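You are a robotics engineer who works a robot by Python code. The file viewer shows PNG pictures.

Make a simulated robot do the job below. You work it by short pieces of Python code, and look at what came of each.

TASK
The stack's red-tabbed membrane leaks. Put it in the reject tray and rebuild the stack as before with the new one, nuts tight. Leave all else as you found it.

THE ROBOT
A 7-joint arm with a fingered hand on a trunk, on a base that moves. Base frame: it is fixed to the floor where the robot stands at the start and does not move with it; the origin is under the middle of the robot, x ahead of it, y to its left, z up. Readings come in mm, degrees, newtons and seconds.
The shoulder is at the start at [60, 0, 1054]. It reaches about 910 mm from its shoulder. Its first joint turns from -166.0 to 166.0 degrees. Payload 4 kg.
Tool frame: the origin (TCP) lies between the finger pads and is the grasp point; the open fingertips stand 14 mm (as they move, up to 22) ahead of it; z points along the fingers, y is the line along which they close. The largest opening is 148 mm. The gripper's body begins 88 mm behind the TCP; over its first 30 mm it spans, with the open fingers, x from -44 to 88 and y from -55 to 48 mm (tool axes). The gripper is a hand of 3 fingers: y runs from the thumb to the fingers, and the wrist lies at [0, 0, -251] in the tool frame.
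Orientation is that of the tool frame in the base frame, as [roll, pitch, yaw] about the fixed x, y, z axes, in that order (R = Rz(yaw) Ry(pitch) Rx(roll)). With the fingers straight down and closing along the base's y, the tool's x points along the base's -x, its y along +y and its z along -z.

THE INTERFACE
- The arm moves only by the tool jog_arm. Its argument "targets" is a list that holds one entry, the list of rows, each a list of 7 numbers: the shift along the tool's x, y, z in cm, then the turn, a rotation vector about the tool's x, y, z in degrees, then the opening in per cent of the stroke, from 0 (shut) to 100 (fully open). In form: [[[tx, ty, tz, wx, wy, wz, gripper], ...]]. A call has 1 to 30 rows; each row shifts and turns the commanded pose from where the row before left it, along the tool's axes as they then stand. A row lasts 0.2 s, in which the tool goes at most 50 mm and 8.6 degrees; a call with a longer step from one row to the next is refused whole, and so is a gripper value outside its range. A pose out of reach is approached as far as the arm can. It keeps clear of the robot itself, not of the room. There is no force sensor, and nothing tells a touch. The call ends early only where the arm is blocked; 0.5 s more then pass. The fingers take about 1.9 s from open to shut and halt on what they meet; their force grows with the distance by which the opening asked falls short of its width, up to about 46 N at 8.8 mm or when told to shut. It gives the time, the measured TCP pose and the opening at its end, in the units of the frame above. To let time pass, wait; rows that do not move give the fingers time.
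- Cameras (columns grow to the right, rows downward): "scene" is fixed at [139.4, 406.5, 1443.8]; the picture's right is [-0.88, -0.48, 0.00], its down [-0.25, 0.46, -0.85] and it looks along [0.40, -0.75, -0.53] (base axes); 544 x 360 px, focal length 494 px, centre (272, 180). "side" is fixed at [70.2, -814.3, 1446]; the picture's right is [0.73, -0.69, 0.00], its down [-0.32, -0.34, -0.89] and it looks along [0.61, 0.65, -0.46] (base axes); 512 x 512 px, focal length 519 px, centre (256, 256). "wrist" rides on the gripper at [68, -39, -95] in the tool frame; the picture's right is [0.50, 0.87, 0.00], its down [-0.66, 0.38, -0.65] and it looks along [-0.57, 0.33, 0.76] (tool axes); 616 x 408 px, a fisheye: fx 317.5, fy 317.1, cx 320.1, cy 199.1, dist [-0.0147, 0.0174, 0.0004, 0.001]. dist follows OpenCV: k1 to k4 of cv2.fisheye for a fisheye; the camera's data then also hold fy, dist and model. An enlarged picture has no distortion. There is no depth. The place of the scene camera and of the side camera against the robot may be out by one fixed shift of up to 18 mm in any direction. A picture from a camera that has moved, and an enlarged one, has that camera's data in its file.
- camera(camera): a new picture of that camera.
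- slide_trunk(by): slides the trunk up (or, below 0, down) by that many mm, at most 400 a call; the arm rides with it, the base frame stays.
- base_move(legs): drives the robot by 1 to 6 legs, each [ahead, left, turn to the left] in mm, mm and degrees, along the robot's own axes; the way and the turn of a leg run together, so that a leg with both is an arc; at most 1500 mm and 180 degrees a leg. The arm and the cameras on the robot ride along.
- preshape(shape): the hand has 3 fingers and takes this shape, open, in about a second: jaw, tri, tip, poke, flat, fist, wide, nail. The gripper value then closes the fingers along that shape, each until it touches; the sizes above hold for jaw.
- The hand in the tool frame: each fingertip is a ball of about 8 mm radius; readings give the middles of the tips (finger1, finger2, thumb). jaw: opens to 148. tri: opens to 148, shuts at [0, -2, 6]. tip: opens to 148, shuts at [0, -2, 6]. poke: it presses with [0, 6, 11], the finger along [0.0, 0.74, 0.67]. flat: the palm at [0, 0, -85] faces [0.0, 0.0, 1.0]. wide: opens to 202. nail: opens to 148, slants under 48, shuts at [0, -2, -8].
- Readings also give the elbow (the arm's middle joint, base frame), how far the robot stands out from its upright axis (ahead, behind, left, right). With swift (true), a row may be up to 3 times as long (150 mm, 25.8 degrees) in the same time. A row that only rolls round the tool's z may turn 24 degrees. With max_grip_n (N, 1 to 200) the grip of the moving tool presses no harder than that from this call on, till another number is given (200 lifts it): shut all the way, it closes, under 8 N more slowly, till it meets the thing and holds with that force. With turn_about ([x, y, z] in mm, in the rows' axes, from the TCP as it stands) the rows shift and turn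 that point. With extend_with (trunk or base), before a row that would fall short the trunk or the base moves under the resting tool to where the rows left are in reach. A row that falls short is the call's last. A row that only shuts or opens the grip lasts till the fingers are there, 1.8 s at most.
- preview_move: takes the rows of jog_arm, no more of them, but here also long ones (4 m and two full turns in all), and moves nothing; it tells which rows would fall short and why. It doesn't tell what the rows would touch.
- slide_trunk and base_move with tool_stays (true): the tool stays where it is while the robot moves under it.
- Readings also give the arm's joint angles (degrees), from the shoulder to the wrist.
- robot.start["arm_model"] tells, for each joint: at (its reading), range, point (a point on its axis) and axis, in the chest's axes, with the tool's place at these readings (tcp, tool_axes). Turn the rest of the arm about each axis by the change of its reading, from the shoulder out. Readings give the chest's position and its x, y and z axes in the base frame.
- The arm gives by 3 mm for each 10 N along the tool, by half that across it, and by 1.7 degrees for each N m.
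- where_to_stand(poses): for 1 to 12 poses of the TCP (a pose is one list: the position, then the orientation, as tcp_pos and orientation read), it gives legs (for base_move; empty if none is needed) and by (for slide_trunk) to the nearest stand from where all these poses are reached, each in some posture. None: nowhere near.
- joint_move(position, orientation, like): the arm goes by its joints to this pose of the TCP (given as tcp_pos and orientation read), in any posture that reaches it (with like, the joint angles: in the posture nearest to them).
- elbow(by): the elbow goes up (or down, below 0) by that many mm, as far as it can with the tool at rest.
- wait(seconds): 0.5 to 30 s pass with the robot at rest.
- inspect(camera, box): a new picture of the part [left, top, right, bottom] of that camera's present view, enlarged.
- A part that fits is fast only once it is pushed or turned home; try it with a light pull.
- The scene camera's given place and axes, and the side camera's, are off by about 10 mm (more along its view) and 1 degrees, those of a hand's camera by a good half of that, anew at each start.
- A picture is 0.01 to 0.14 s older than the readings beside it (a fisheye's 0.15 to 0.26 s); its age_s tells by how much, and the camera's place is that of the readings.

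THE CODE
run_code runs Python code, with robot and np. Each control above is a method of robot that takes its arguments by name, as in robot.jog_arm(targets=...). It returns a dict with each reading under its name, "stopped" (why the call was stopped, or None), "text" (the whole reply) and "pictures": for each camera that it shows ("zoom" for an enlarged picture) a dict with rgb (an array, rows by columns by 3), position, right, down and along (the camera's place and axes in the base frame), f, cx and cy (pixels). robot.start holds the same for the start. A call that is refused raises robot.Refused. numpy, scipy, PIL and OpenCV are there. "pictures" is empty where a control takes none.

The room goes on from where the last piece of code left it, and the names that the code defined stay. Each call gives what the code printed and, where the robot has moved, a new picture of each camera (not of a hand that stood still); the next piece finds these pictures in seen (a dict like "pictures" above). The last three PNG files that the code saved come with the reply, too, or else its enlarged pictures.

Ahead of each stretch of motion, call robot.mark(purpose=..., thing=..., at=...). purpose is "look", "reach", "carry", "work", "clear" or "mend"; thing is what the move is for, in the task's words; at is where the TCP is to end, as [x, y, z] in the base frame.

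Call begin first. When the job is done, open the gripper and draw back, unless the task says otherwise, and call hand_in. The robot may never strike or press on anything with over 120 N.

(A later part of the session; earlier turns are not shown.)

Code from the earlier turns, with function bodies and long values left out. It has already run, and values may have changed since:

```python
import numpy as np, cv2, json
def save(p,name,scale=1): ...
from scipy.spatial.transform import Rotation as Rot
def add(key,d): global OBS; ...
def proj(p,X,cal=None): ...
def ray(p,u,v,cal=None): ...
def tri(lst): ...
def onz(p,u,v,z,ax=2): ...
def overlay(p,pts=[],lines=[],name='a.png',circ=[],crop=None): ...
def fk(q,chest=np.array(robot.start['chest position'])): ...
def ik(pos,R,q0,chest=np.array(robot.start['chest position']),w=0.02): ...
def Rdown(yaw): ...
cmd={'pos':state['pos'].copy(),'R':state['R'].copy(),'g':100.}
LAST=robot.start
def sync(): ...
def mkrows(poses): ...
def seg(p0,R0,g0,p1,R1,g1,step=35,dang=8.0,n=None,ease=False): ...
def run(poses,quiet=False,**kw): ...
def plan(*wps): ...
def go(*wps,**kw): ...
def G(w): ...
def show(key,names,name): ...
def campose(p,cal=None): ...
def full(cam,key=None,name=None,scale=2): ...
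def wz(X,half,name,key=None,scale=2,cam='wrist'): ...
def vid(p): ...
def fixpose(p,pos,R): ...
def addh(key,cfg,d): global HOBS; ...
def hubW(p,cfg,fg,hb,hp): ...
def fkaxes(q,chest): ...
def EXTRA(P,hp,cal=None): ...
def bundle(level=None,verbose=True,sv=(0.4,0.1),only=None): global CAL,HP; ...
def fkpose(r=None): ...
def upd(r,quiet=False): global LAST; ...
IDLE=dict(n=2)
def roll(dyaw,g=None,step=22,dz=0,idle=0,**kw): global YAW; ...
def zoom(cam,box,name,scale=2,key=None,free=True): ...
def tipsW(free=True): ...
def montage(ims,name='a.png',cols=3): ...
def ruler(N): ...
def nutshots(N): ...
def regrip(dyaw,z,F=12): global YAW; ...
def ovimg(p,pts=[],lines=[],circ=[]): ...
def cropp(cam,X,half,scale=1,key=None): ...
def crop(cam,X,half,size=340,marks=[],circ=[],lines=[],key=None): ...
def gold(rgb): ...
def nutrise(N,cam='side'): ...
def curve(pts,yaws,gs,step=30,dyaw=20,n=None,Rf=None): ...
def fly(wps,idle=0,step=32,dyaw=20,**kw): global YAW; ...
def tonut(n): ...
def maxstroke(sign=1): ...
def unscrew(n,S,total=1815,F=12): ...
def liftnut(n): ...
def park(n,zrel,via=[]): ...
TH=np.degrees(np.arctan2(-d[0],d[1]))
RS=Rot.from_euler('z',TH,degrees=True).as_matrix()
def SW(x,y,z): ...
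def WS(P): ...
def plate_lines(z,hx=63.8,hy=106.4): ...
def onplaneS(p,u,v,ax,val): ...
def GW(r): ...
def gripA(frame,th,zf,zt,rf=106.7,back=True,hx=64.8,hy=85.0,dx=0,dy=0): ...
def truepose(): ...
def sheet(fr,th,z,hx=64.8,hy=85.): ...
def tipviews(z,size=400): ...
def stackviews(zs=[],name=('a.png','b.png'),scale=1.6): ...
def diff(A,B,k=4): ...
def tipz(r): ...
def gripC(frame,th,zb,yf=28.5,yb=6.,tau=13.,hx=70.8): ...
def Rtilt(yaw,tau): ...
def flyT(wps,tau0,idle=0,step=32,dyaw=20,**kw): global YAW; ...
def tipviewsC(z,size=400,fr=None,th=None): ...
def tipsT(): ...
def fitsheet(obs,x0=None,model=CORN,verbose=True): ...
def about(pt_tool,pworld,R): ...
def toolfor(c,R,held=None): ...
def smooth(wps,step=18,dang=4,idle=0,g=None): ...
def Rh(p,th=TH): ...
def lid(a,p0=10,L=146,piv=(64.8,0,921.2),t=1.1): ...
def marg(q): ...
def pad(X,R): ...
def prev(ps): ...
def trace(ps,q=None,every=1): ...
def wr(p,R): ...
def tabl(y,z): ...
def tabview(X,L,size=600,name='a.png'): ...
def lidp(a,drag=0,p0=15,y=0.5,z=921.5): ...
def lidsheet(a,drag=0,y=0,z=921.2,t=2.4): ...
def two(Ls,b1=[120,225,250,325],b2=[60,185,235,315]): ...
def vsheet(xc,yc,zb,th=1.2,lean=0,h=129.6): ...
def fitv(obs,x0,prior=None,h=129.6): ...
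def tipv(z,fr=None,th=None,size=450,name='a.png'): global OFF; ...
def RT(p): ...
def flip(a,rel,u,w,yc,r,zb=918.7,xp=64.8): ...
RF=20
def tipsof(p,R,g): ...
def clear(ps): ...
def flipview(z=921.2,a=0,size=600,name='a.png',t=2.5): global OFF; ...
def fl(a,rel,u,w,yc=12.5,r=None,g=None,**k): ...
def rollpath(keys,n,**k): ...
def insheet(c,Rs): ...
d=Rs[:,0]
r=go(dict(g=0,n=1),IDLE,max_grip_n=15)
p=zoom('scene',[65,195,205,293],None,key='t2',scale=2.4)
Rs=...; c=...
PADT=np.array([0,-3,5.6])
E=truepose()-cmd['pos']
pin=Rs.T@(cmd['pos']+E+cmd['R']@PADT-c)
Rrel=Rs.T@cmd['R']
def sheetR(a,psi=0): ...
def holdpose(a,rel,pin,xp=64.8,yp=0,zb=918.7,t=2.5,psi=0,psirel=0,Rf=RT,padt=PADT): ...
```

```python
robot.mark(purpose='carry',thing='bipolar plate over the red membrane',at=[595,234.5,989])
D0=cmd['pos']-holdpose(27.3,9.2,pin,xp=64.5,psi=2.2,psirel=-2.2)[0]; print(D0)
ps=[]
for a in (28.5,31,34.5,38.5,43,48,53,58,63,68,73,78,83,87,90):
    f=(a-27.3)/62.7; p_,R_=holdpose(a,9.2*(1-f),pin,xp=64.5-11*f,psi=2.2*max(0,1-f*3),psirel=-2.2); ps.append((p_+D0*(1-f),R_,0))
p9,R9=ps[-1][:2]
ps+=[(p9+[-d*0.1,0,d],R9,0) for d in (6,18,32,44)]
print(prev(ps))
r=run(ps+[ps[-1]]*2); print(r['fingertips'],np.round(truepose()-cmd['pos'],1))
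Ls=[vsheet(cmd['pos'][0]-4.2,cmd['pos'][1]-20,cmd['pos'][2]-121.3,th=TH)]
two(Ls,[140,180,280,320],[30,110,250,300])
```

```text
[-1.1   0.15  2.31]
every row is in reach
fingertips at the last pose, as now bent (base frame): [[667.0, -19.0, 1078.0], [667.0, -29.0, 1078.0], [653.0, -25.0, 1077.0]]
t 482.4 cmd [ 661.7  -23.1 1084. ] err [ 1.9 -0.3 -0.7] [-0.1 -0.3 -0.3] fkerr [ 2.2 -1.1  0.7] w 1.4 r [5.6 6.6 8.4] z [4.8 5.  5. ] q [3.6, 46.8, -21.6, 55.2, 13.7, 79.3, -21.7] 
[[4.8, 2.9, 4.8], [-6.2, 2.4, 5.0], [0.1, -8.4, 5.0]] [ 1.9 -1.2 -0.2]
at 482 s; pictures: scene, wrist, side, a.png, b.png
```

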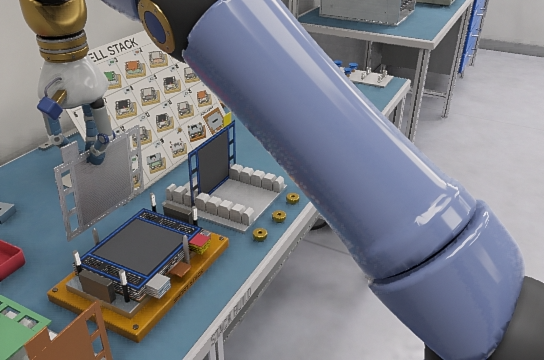

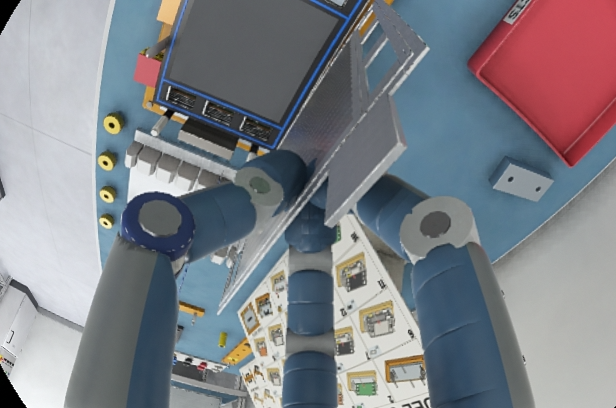

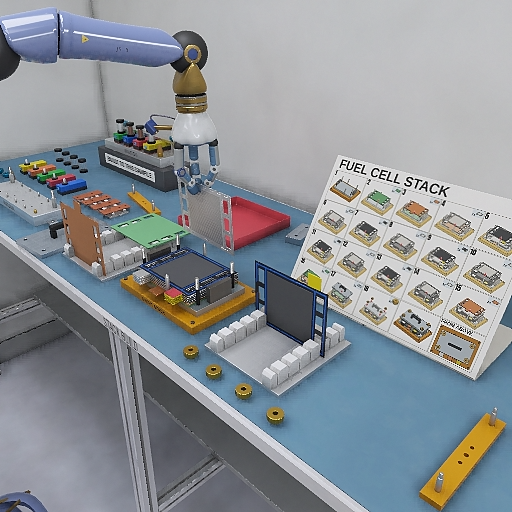

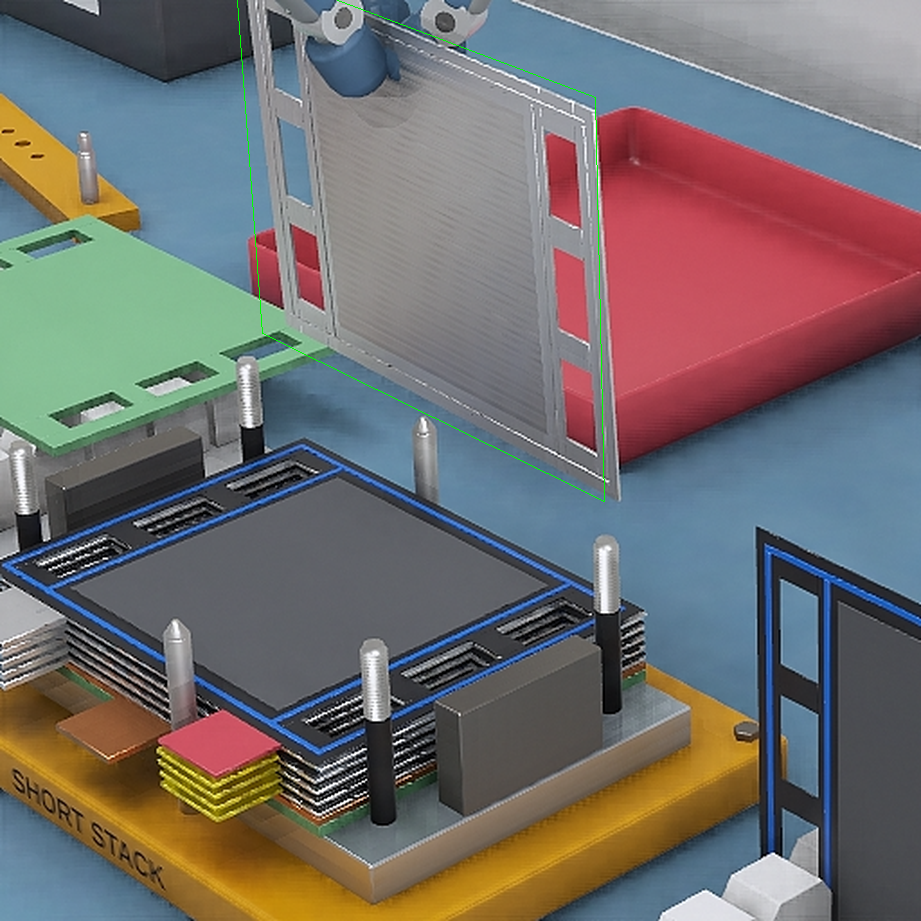

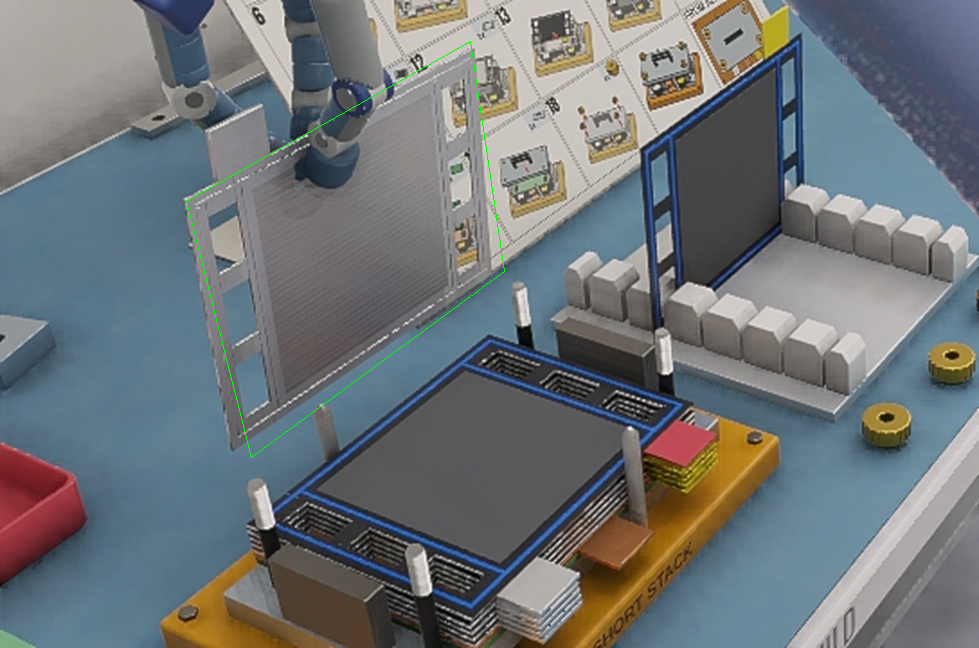

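```python
x=fitv([('t',(-85,129.6),593,110),('t',(-85,0),617,499),('t',(85,0),286,323),('t2',(85,129.6),188,204),('t2',(-85,129.6),472,49),('t2',(85,0),233,448)],[665,-43,962])
def setheld(x):
    global HV
    tp=truepose(); R=Rot.from_rotvec(np.radians(x[3:])).as_matrix(); HV=(cmd['R'].T@(x[:3]-tp),cmd['R'].T@R); print('held',np.round(HV[0],1))
def vpose(xf,y,zb,th=1.2,lean=0):
    """TCP pose that puts the front face's bottom middle at (xf,y,zb)"""
    R=Rot.from_euler('z',th,degrees=True).as_matrix()@Rot.from_euler('y',lean,degrees=True).as_matrix(); Rt=R@HV[1].T; return np.array([xf,y,zb])-Rt@HV[0],Rt
setheld(x)
E=np.array([2,-0.5,-0.5])
pB,RB=vpose(590.9,214.5,905); pB=pB-E; print(pB,Rot.from_matrix(RB).as_euler('xyz',degrees=True))
p0=cmd['pos'].copy()
ps=smooth([(p0+[-12,45,3],cmd['R'],0),(np.array([600,205,1080.]),RB,0),(pB,RB,0)],step=20,dang=4,idle=3)
r=run(ps); print(r['fingertips'],np.round(truepose()-cmd['pos'],1))
Ls=[vsheet(590.9,214.5,905)]
two(Ls,[70,155,200,285],[0,230,200,360])
```

```text
[666.4 -41.6 961.3   0.9  -4.   -0.1] rms 2.2
held [-12.6   2.5 123.1]
[ 594.29  234.28 1027.64] [-175.97    3.     92.38]
t 487.1 cmd [ 594.3  234.3 1027.6] err [ 2.4  0.6 -0.4] [-0.1 -0.  -0.3] fkerr [ 2.4 -0.3 -0.8] w 1.4 r [5.6 6.6 8.4] z [4.8 5.  5. ] q [-25.8, 39.0, -19.8, 79.7, 10.5, 67.8, 3.2] 
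[[4.8, 2.9, 4.8], [-6.2, 2.4, 5.0], [0.1, -8.4, 5.0]] [ 2.1  0.1 -1. ]
at 487 s; pictures: scene, wrist, side, a.png, b.png
```

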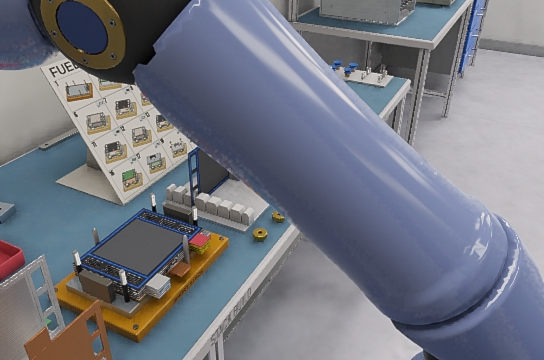

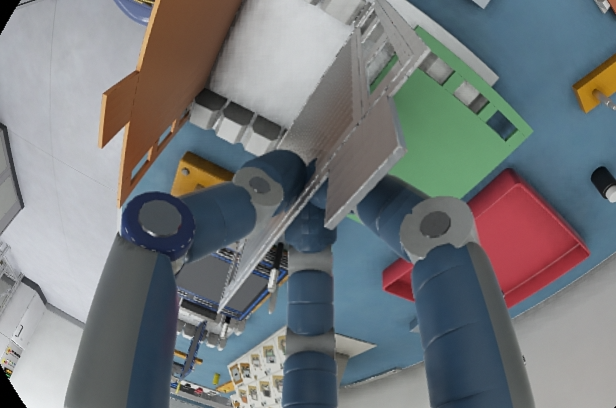

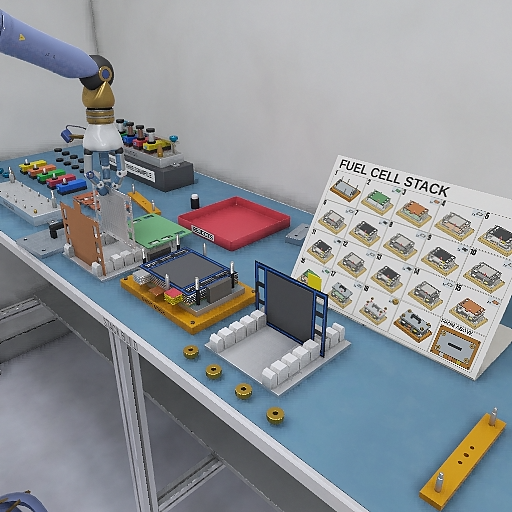

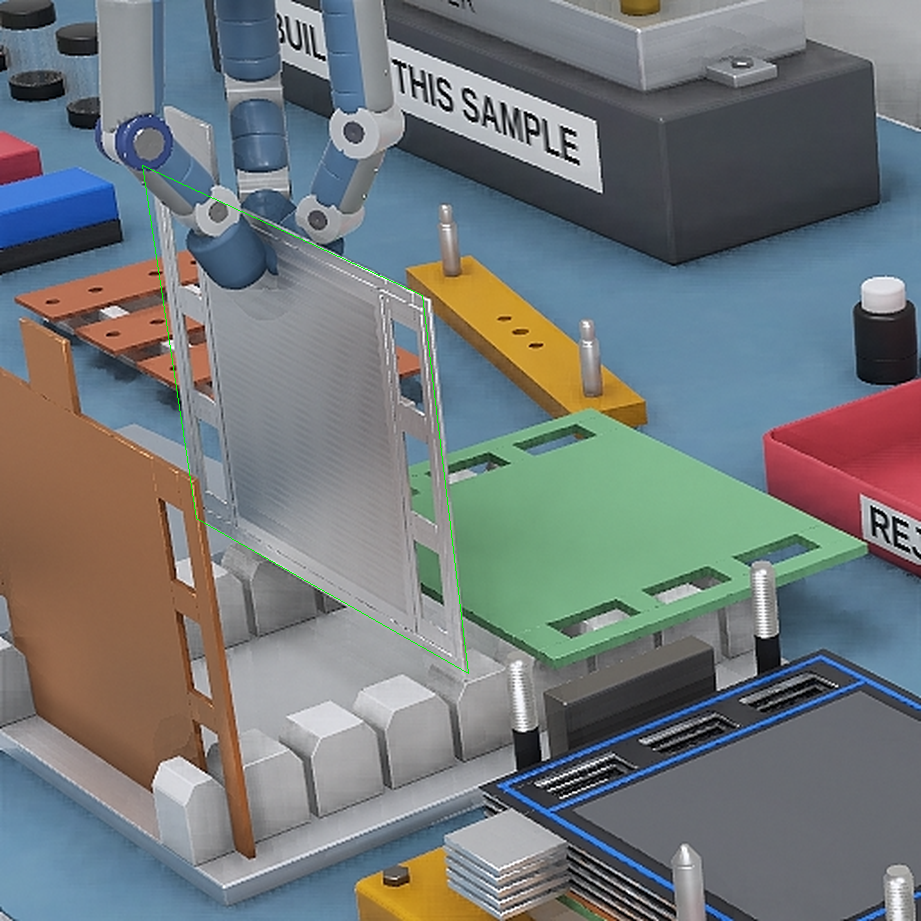

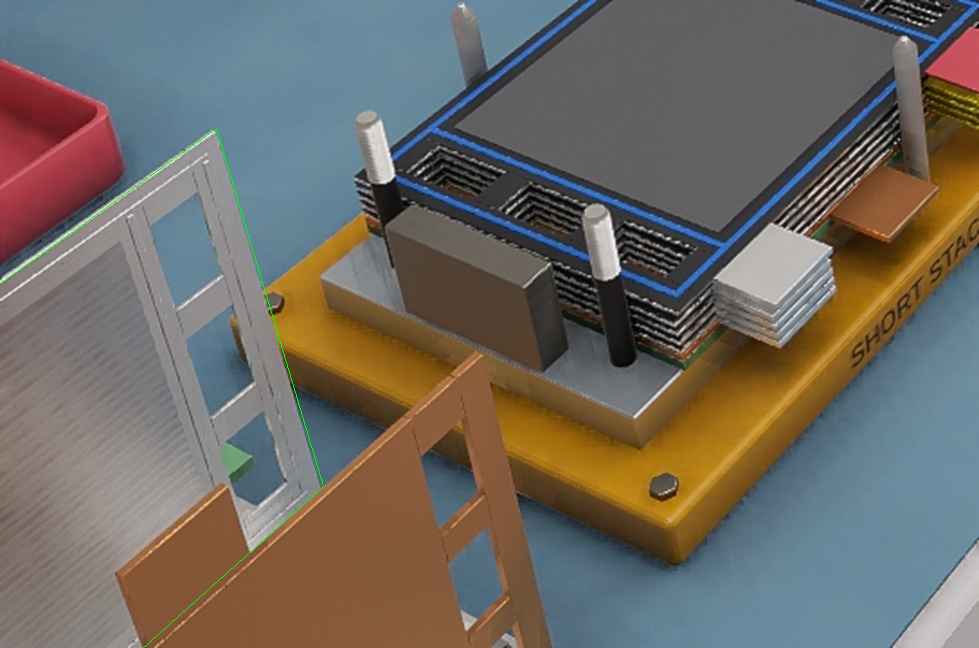

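```python
p0=cmd['pos'].copy()
r=go(dict(p=p0+[0,0,-18],n=4),dict(p=p0+[0,0,-36.7],n=5,ease=True),IDLE); print(r['fingertips'],np.round(truepose()-cmd['pos'],1))
Ls=[vsheet(590.9,214.5,867.3)]
p=zoom('side',[70,175,170,285],None,key='t',scale=2); ovimg(p,lines=Ls).save('a.png')
```

```text
t 489.4 cmd [594.3 234.3 990.9] err [ 3.5 -0.1 -1.3] [-0.1 -0.  -0.3] fkerr [ 3.4 -0.9 -0.2] w 1.4 r [5.6 6.6 8.4] z [4.8 5.  5. ] q [-25.3, 41.7, -19.0, 81.7, 11.2, 63.1, 2.9] 
[[4.8, 2.9, 4.8], [-6.2, 2.4, 5.0], [0.1, -8.4, 5.0]] [ 3.4 -0.9 -0.8]
at 489 s; pictures: scene, wrist, side, a.png
```

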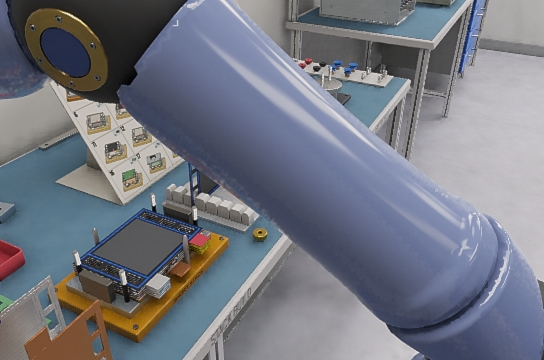

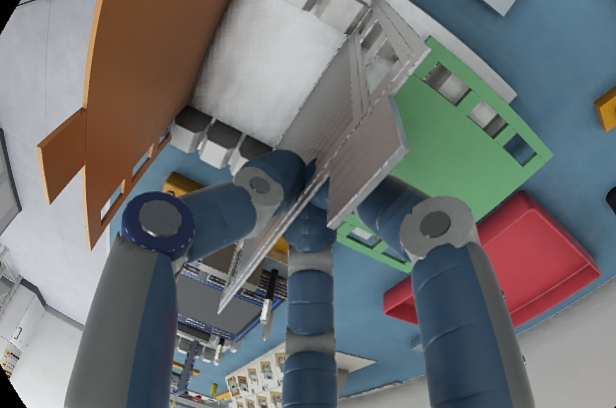

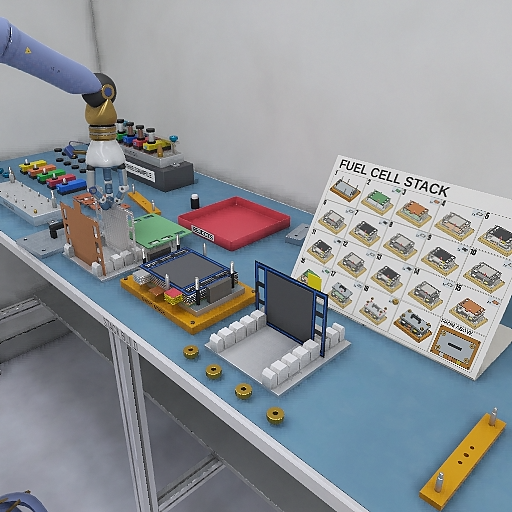

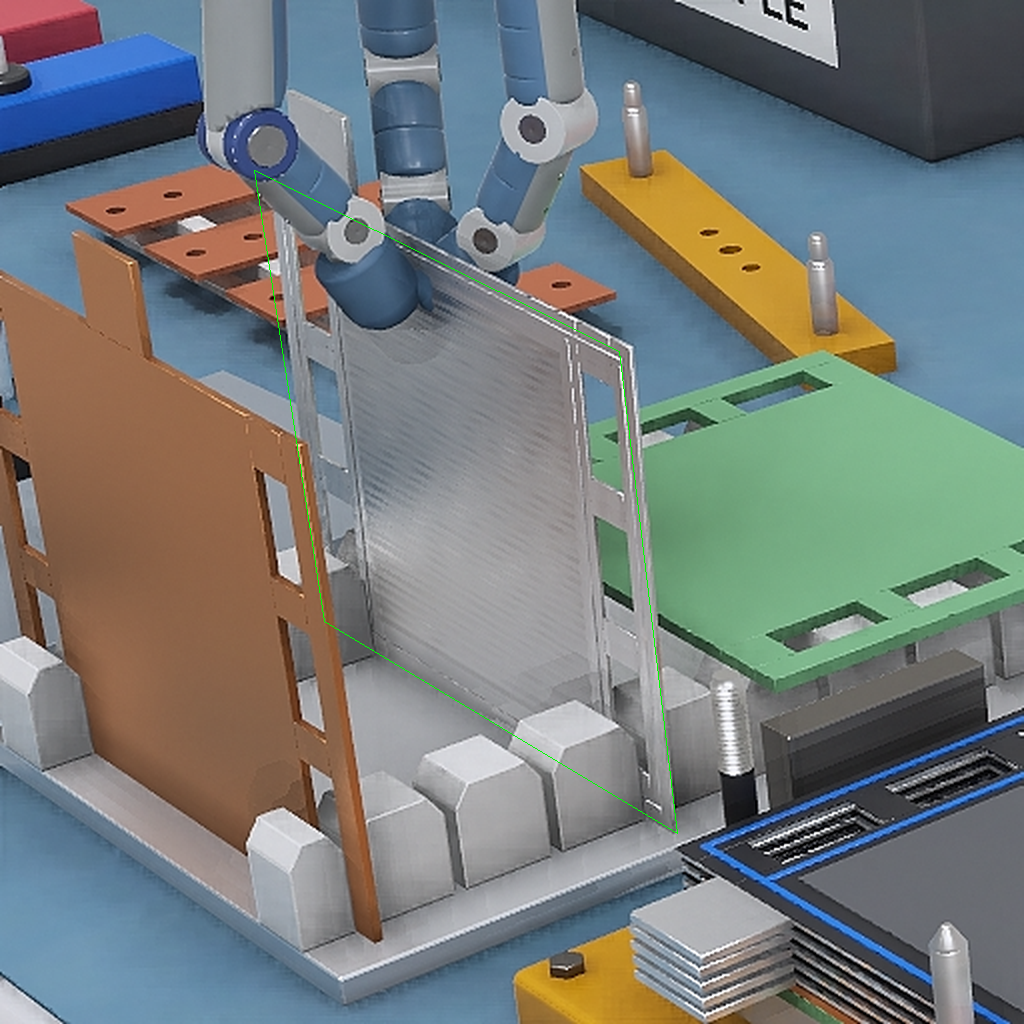

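```python
BP=dict(cmd=cmd['pos'].copy(),R=cmd['R'].copy(),true=truepose())
robot.mark(purpose='clear',thing='bipolar plate',at=list(cmd['pos']+[0,0,35]))
p0=cmd['pos'].copy()
r=go(dict(g=GW(RF),n=1),dict(p=p0+[1,0,26],n=2),quiet=True)
KR=dict(zb=917.4)
pS,RSt=flip(0,64,-14,2.3,23,RF,**KR)
robot.mark(purpose='reach',thing='red-tabbed membrane',at=list(pS))
W=[(p0+[0,-30,42],RT(90),GW(RF)),(np.array([580,70,1025.]),RT(82),GW(RF)),(pS+[-8,5,40],RT(68),GW(RF)),(pS+[-2,0,8],RSt,GW(RF)),(pS,RSt,GW(RF))]
ps=smooth(W,step=22,dang=5,idle=3); print(len(ps),clear(ps),prev(ps)); assert clear(ps)>5
r=run(ps); flipview(z=918.7,t=1.3)
```

```text
23 24.8 every row is in reach
fingertips at the last pose, as now bent (base frame): [[557.0, -8.0, 932.0], [558.0, -41.0, 932.0], [530.0, -24.0, 918.0]]
t 496.1 cmd [544.9 -22.4 933.9] err [ 1.4 -0.4 -1.1] [-0.   0.2 -0. ] fkerr [ 3.  -1.  -0.3] w 24.7 r [19.9 19.  20.2] z [6.1 6.5 6.2] q [33.7, 29.3, 12.0, 122.7, 45.0, 7.0, -69.2] 
off [ 1.7 -0.9 -0.8] [array([-49.8,  39.1, 932.1]), array([-50.7,   5.5, 931.2]), array([-77.3,  22.1, 918.7])]
at 496 s; pictures: scene, wrist, side, a.png
```

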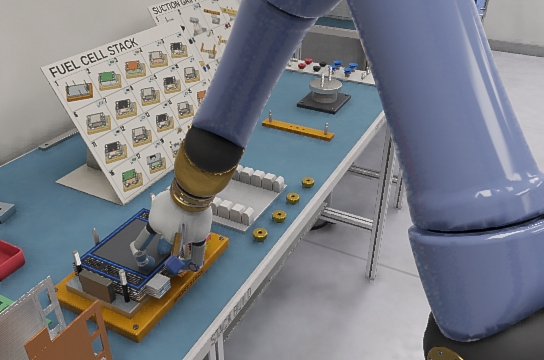

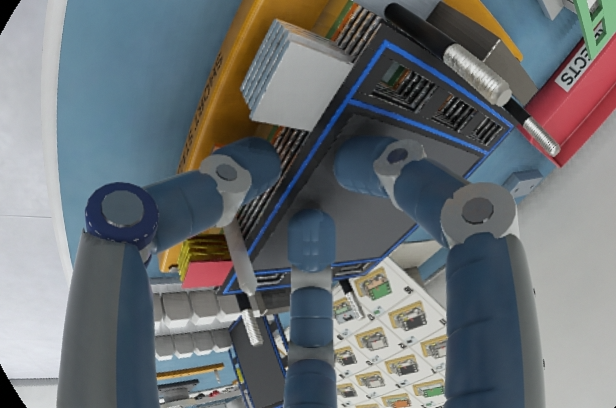

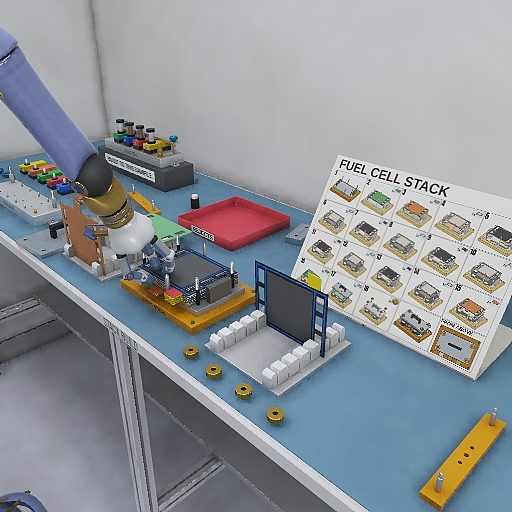

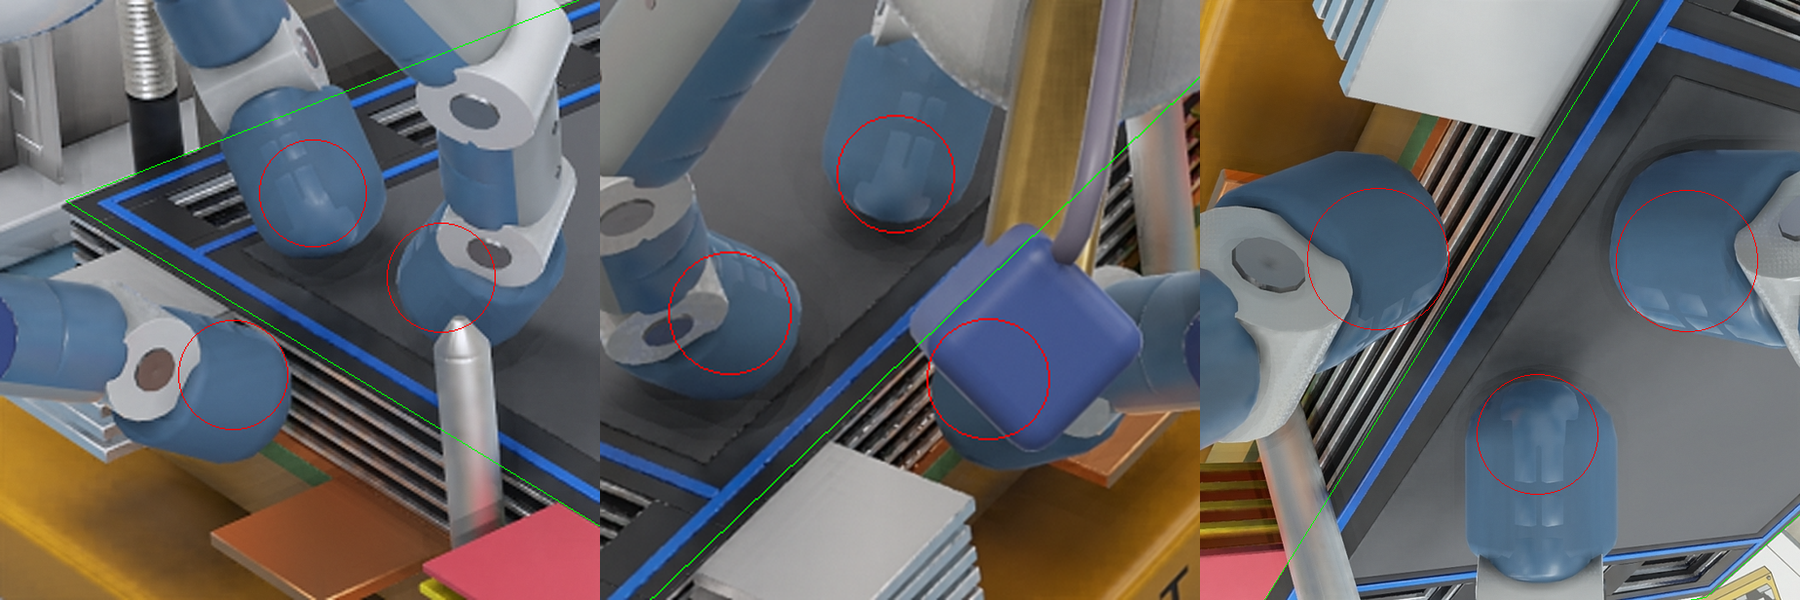

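```python
robot.mark(purpose='work',thing='red-tabbed membrane (raise its front edge)',at=list(flip(22,12,8,-8,23,RF,**KR)[0]))
K=dict(yc=23,zb=917.4)
ps=[fl(0,64,u,2.6,**K) for u in (-11,-8,-6.5,-5.5,-5.5)]+[fl(a,64-a,-5.2,2.6,**K) for a in (0.6,1.5,2.5,3.2,3.2,3.2)]
r=run(ps); print(r['fingertips']); flipview(z=918.7,t=1.3,a=2.6)
p=zoom('side',[128,250,218,320],None,key='t',scale=2); ovimg(p,lines=[lidsheet(2.6,z=917.4,t=1.3)]).save('b.png')
```

```text
t 498.5 cmd [554.  -22.2 941.7] err [ 1.1 -2.  -1.1] [-0.   0.3 -0. ] fkerr [ 0.9 -1.  -0.9] w 24.6 r [19.9 19.  20.2] z [6.1 6.5 6.2] q [29.7, 28.7, 7.9, 121.0, 43.7, 9.7, -66.5] 
[[17.0, 10.3, 6.1], [-16.6, 9.2, 6.5], [0.0, -20.2, 6.2]]
off [ 0.4 -1.7 -1. ] [array([-42. ,  38.3, 939.6]), array([-42.8,   4.7, 938.8]), array([-69.4,  21.3, 926.3])]
at 498 s; pictures: scene, wrist, side, a.png, b.png
```

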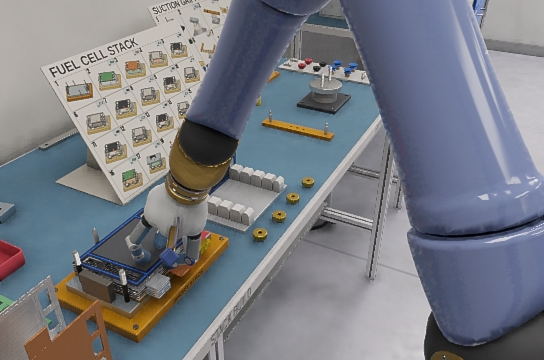

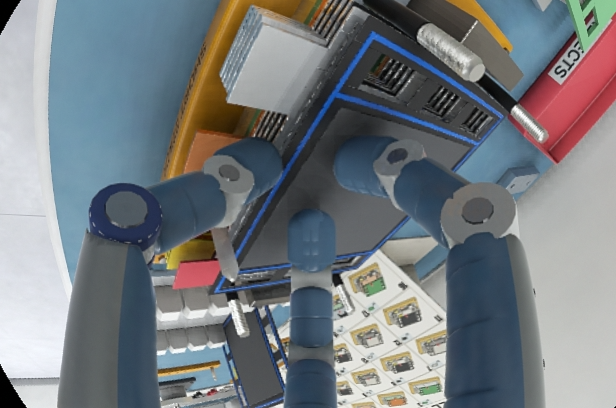

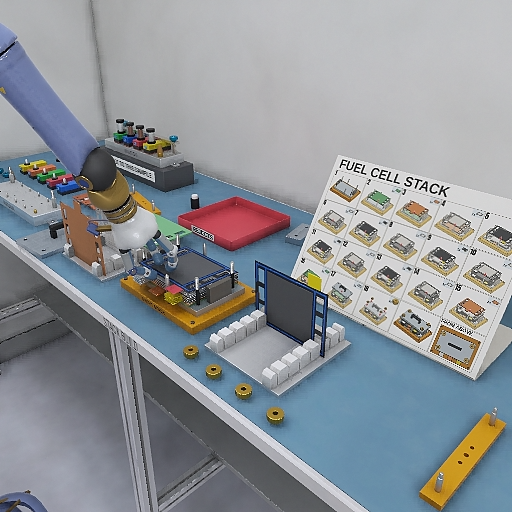

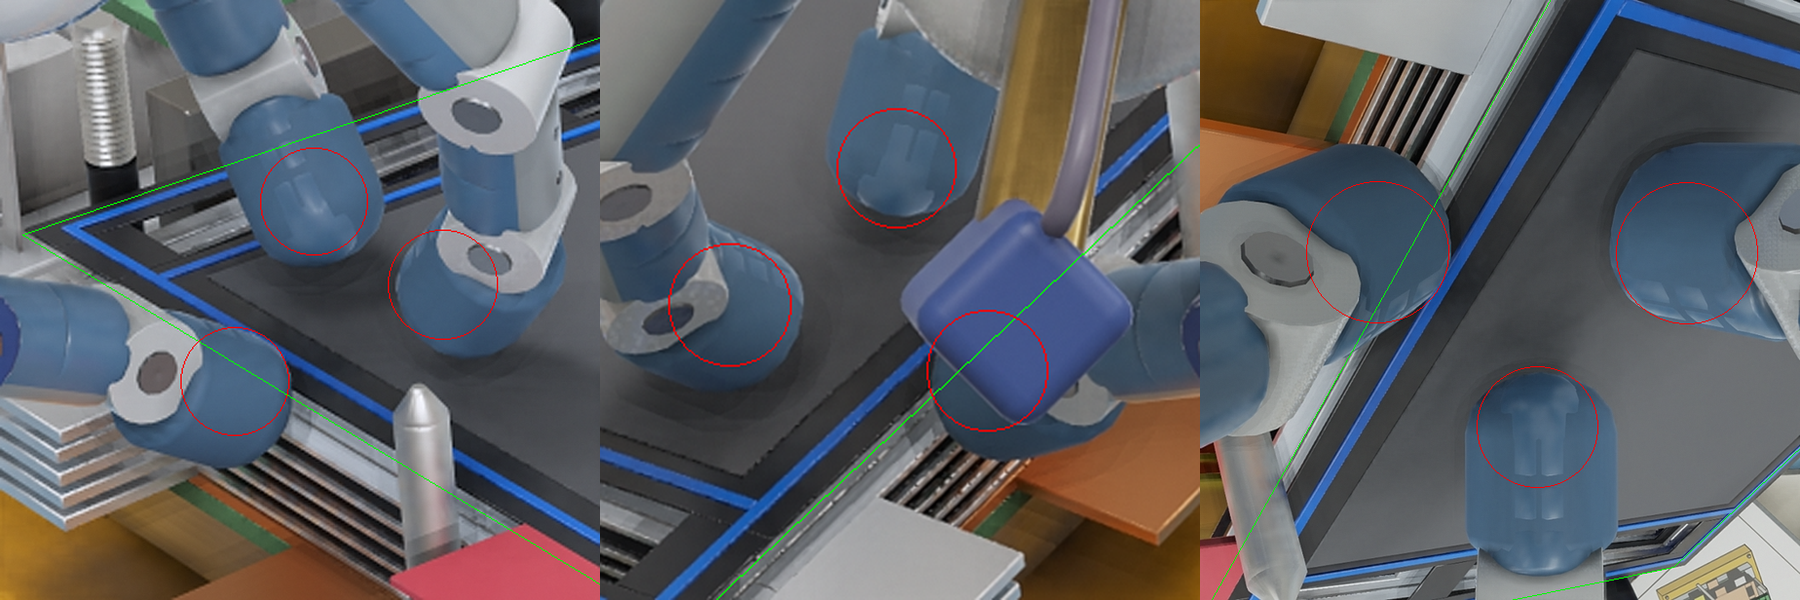

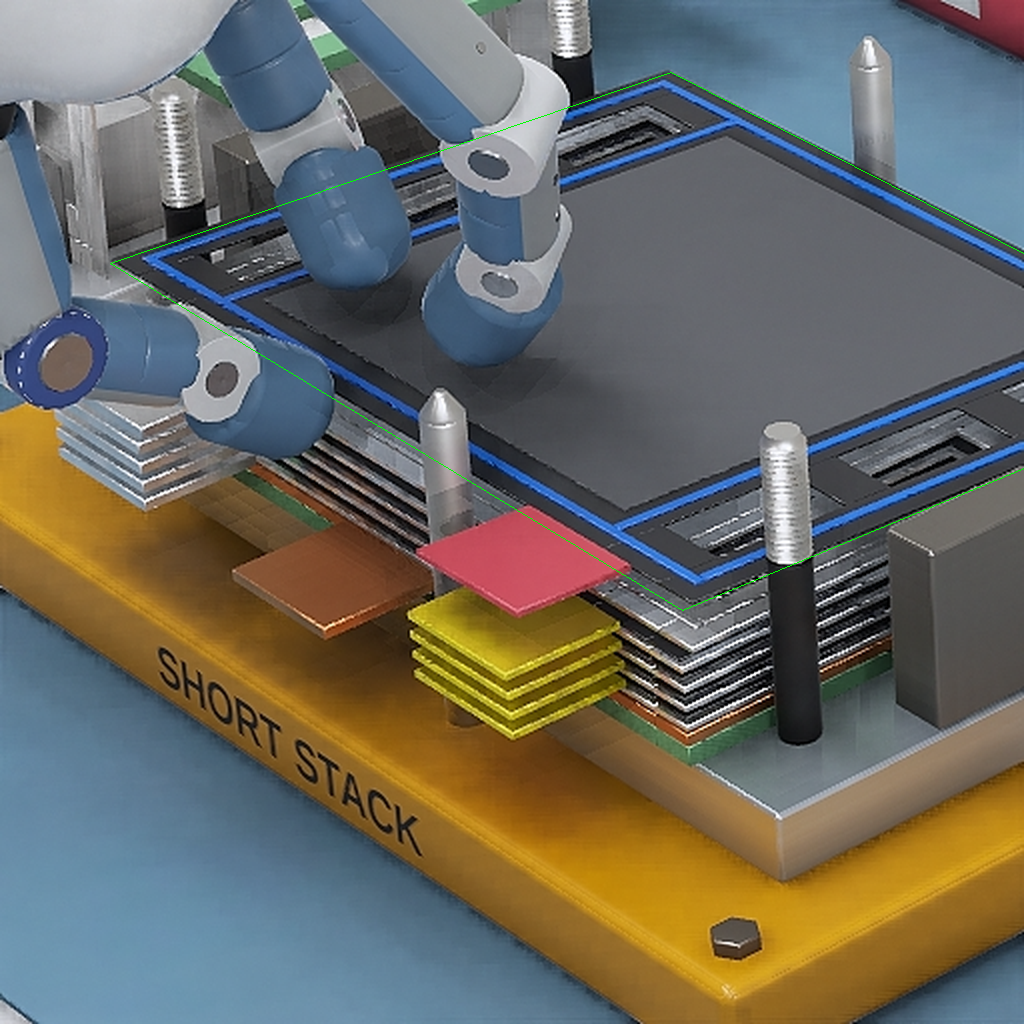

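```python
ps=rollpath([(3.2,60.8,-5.2,2.6),(5,50,-5,1.6),(7.5,38,-5,0.2),(10,27,-4.8,-1.5),(12,20,-4.2,-3)],16,**K); ps+=[ps[-1]]*2
print(prev(ps))
r=run(ps); print(r['fingertips']); flipview(z=918.7,t=1.3,a=13)
p=zoom('side',[135,232,250,310],None,key='t',scale=2.4); ovimg(p,lines=[lidsheet(13,z=917.4,t=1.3)]).save('b.png')
p=zoom('scene',[65,200,205,293],None,key='t2',scale=2.4); ovimg(p,lines=[lidsheet(13,z=917.4,t=1.3)]).save('c.png')
```

```text
every row is in reach
fingertips at the last pose, as now bent (base frame): [[558.0, -6.0, 967.0], [558.0, -40.0, 967.0], [542.0, -24.0, 941.0]]
t 502.1 cmd [547.2 -22.3 962.4] err [ 1.5 -2.  -1.9] [-0.   0.1 -0.2] fkerr [ 1.4 -0.1 -0.6] w 24.6 r [19.9 19.  20.2] z [6.1 6.5 6.2] q [91.2, 66.5, 66.6, 140.0, 9.5, -36.5, -76.8] 
[[17.0, 10.3, 6.1], [-16.6, 9.2, 6.5], [0.0, -20.2, 6.2]]
off [ 1.2 -1.2 -1.3] [array([-49.3,  38.7, 966.6]), array([-49.7,   5.1, 965.5]), array([-65.5,  21.8, 940.7])]
at 502 s; pictures: scene, wrist, side, a.png, b.png, c.png
```

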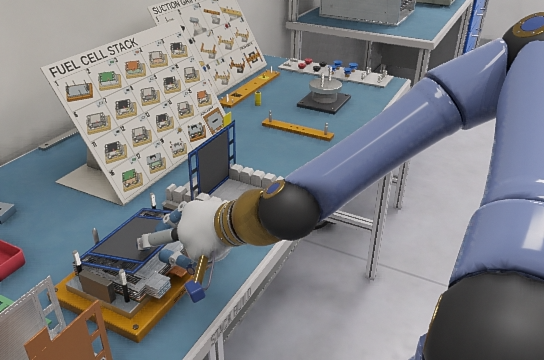

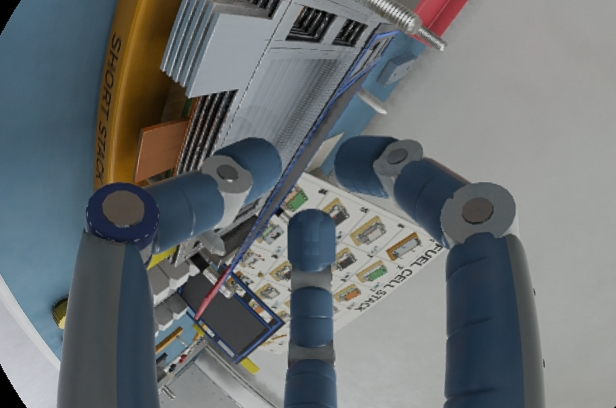

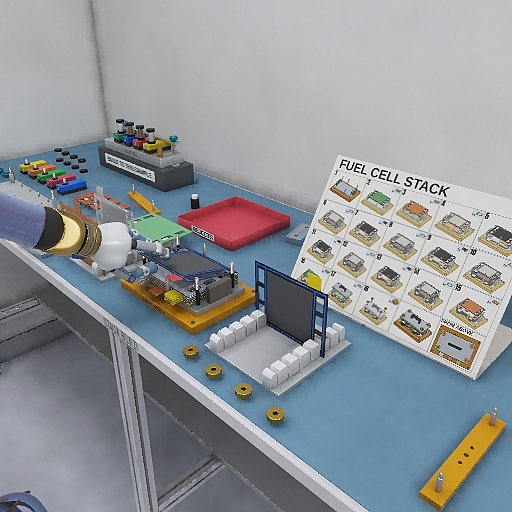

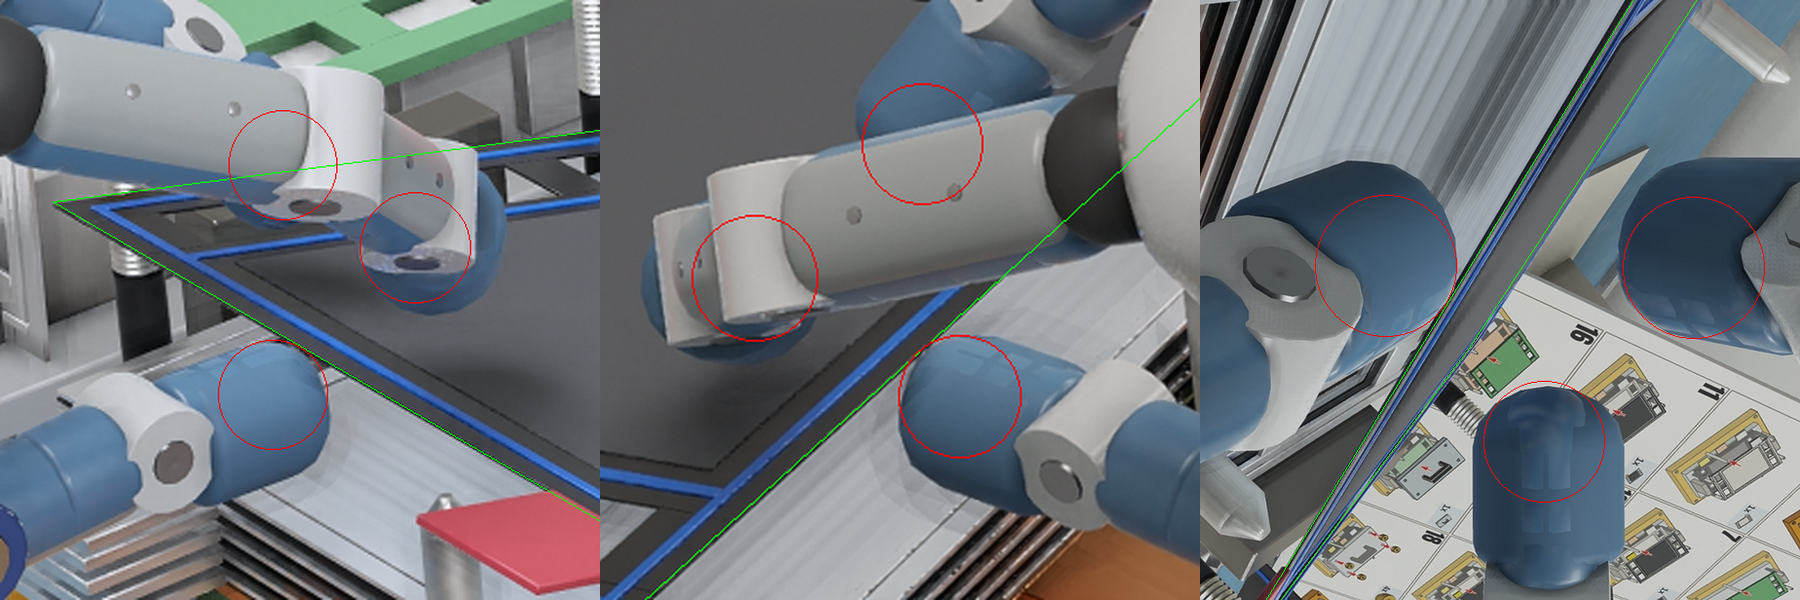

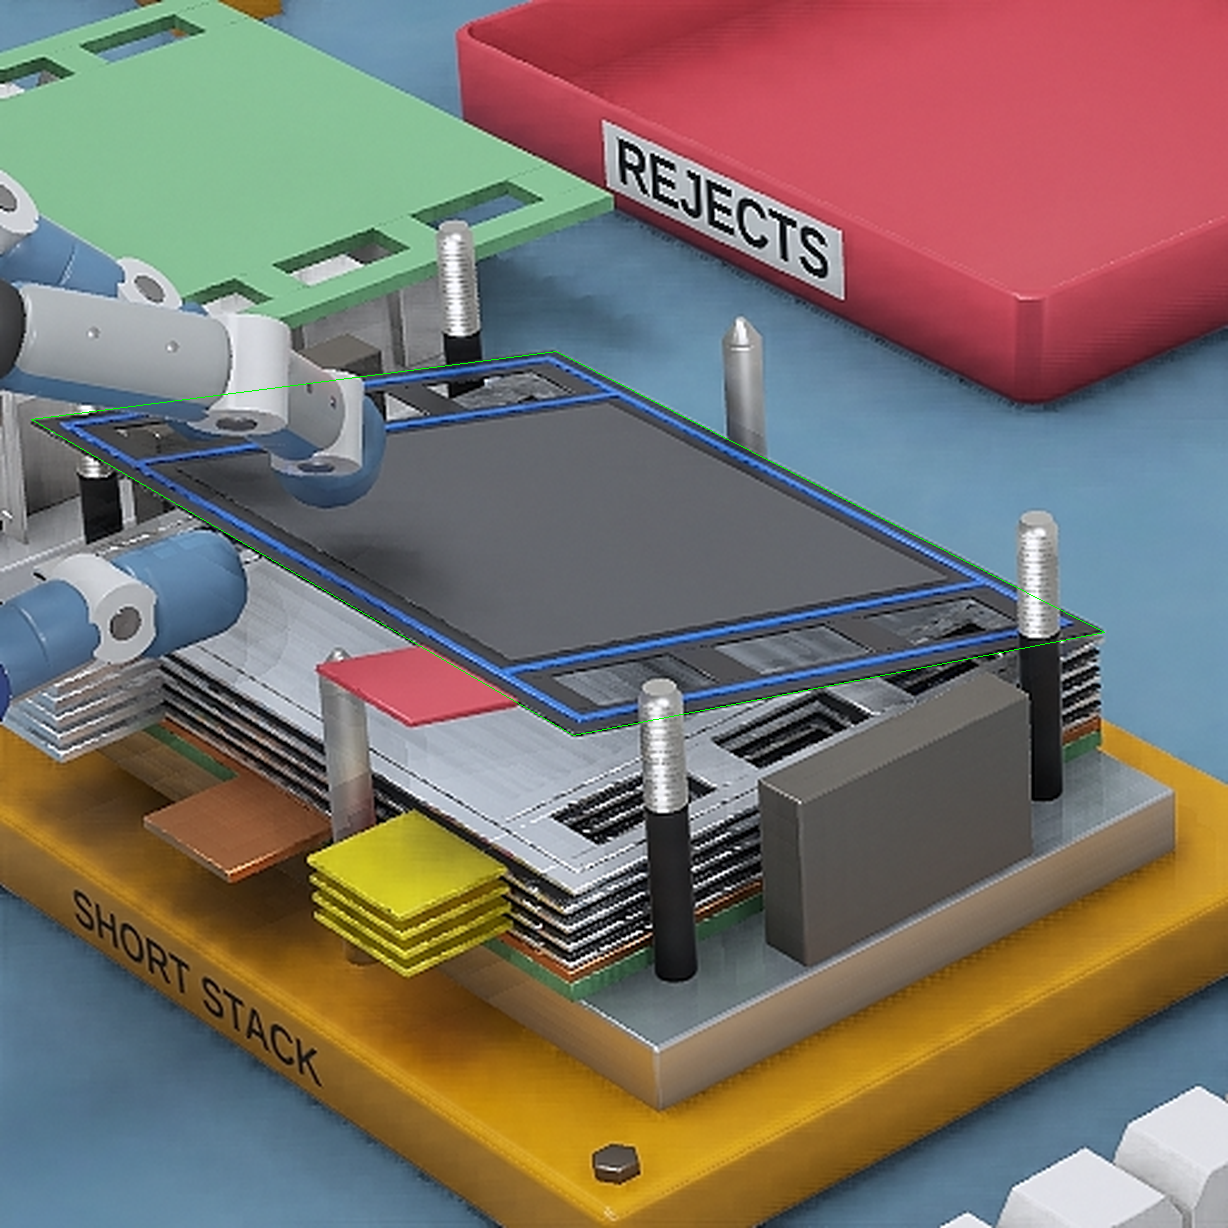

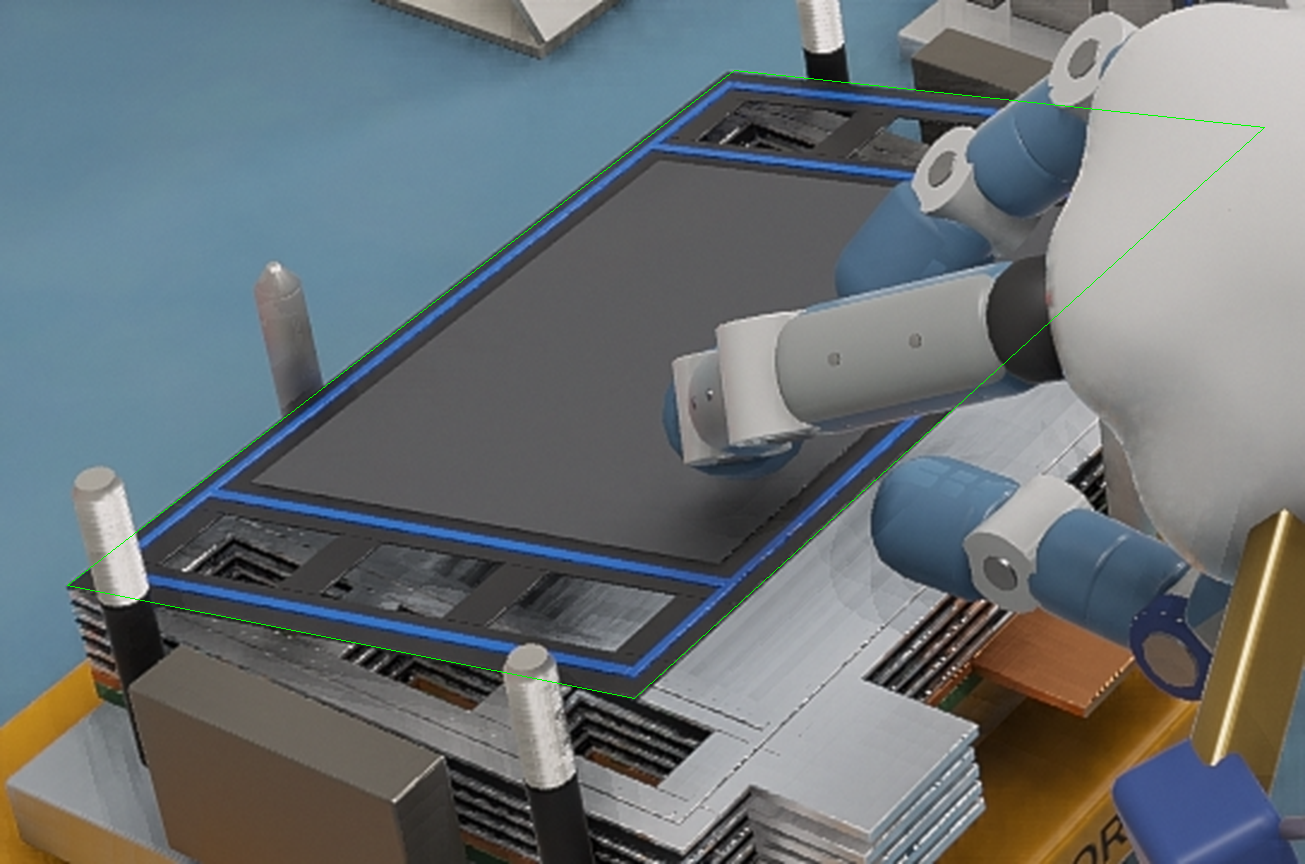

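```python
d=sheetR(13)[:,0]
r=go(dict(p=cmd['pos']+d*10.5+[0,0,1],n=4,ease=True),dict(n=1),dict(g=0,n=1),IDLE,max_grip_n=12); print(r['fingertips']); flipview(z=918.7,t=1.3,a=18)
p=zoom('side',[135,232,250,310],None,key='t',scale=2.4); ovimg(p,lines=[lidsheet(18,z=917.4,t=1.3)]).save('b.png')
p=zoom('side',[170,190,300,260],None,key='tray',scale=2.4); ovimg(p).save('c.png')
```

```text
t 504.9 cmd [557.4 -22.2 961.1] err [ 1.6 -0.   0.3] [ 0.1 -0.1 -0.2] fkerr [ 1.5 -0.3 -0.1] w 0.4 r [5.9 7.2 9.8] z [6.5 6.3 6. ] q [89.4, 66.7, 66.3, 138.3, 9.8, -36.4, -76.6] 
[[4.2, 4.2, 6.5], [-6.2, 3.7, 6.3], [-0.3, -9.8, 6.0]]
off [ 1.4 -0.9  0.1] [array([-41.8,  26.2, 961.3]), array([-42.2,  15.8, 960.9]), array([-49.6,  21.8, 949.6])]
at 505 s; pictures: scene, wrist, side, a.png, b.png, c.png
```

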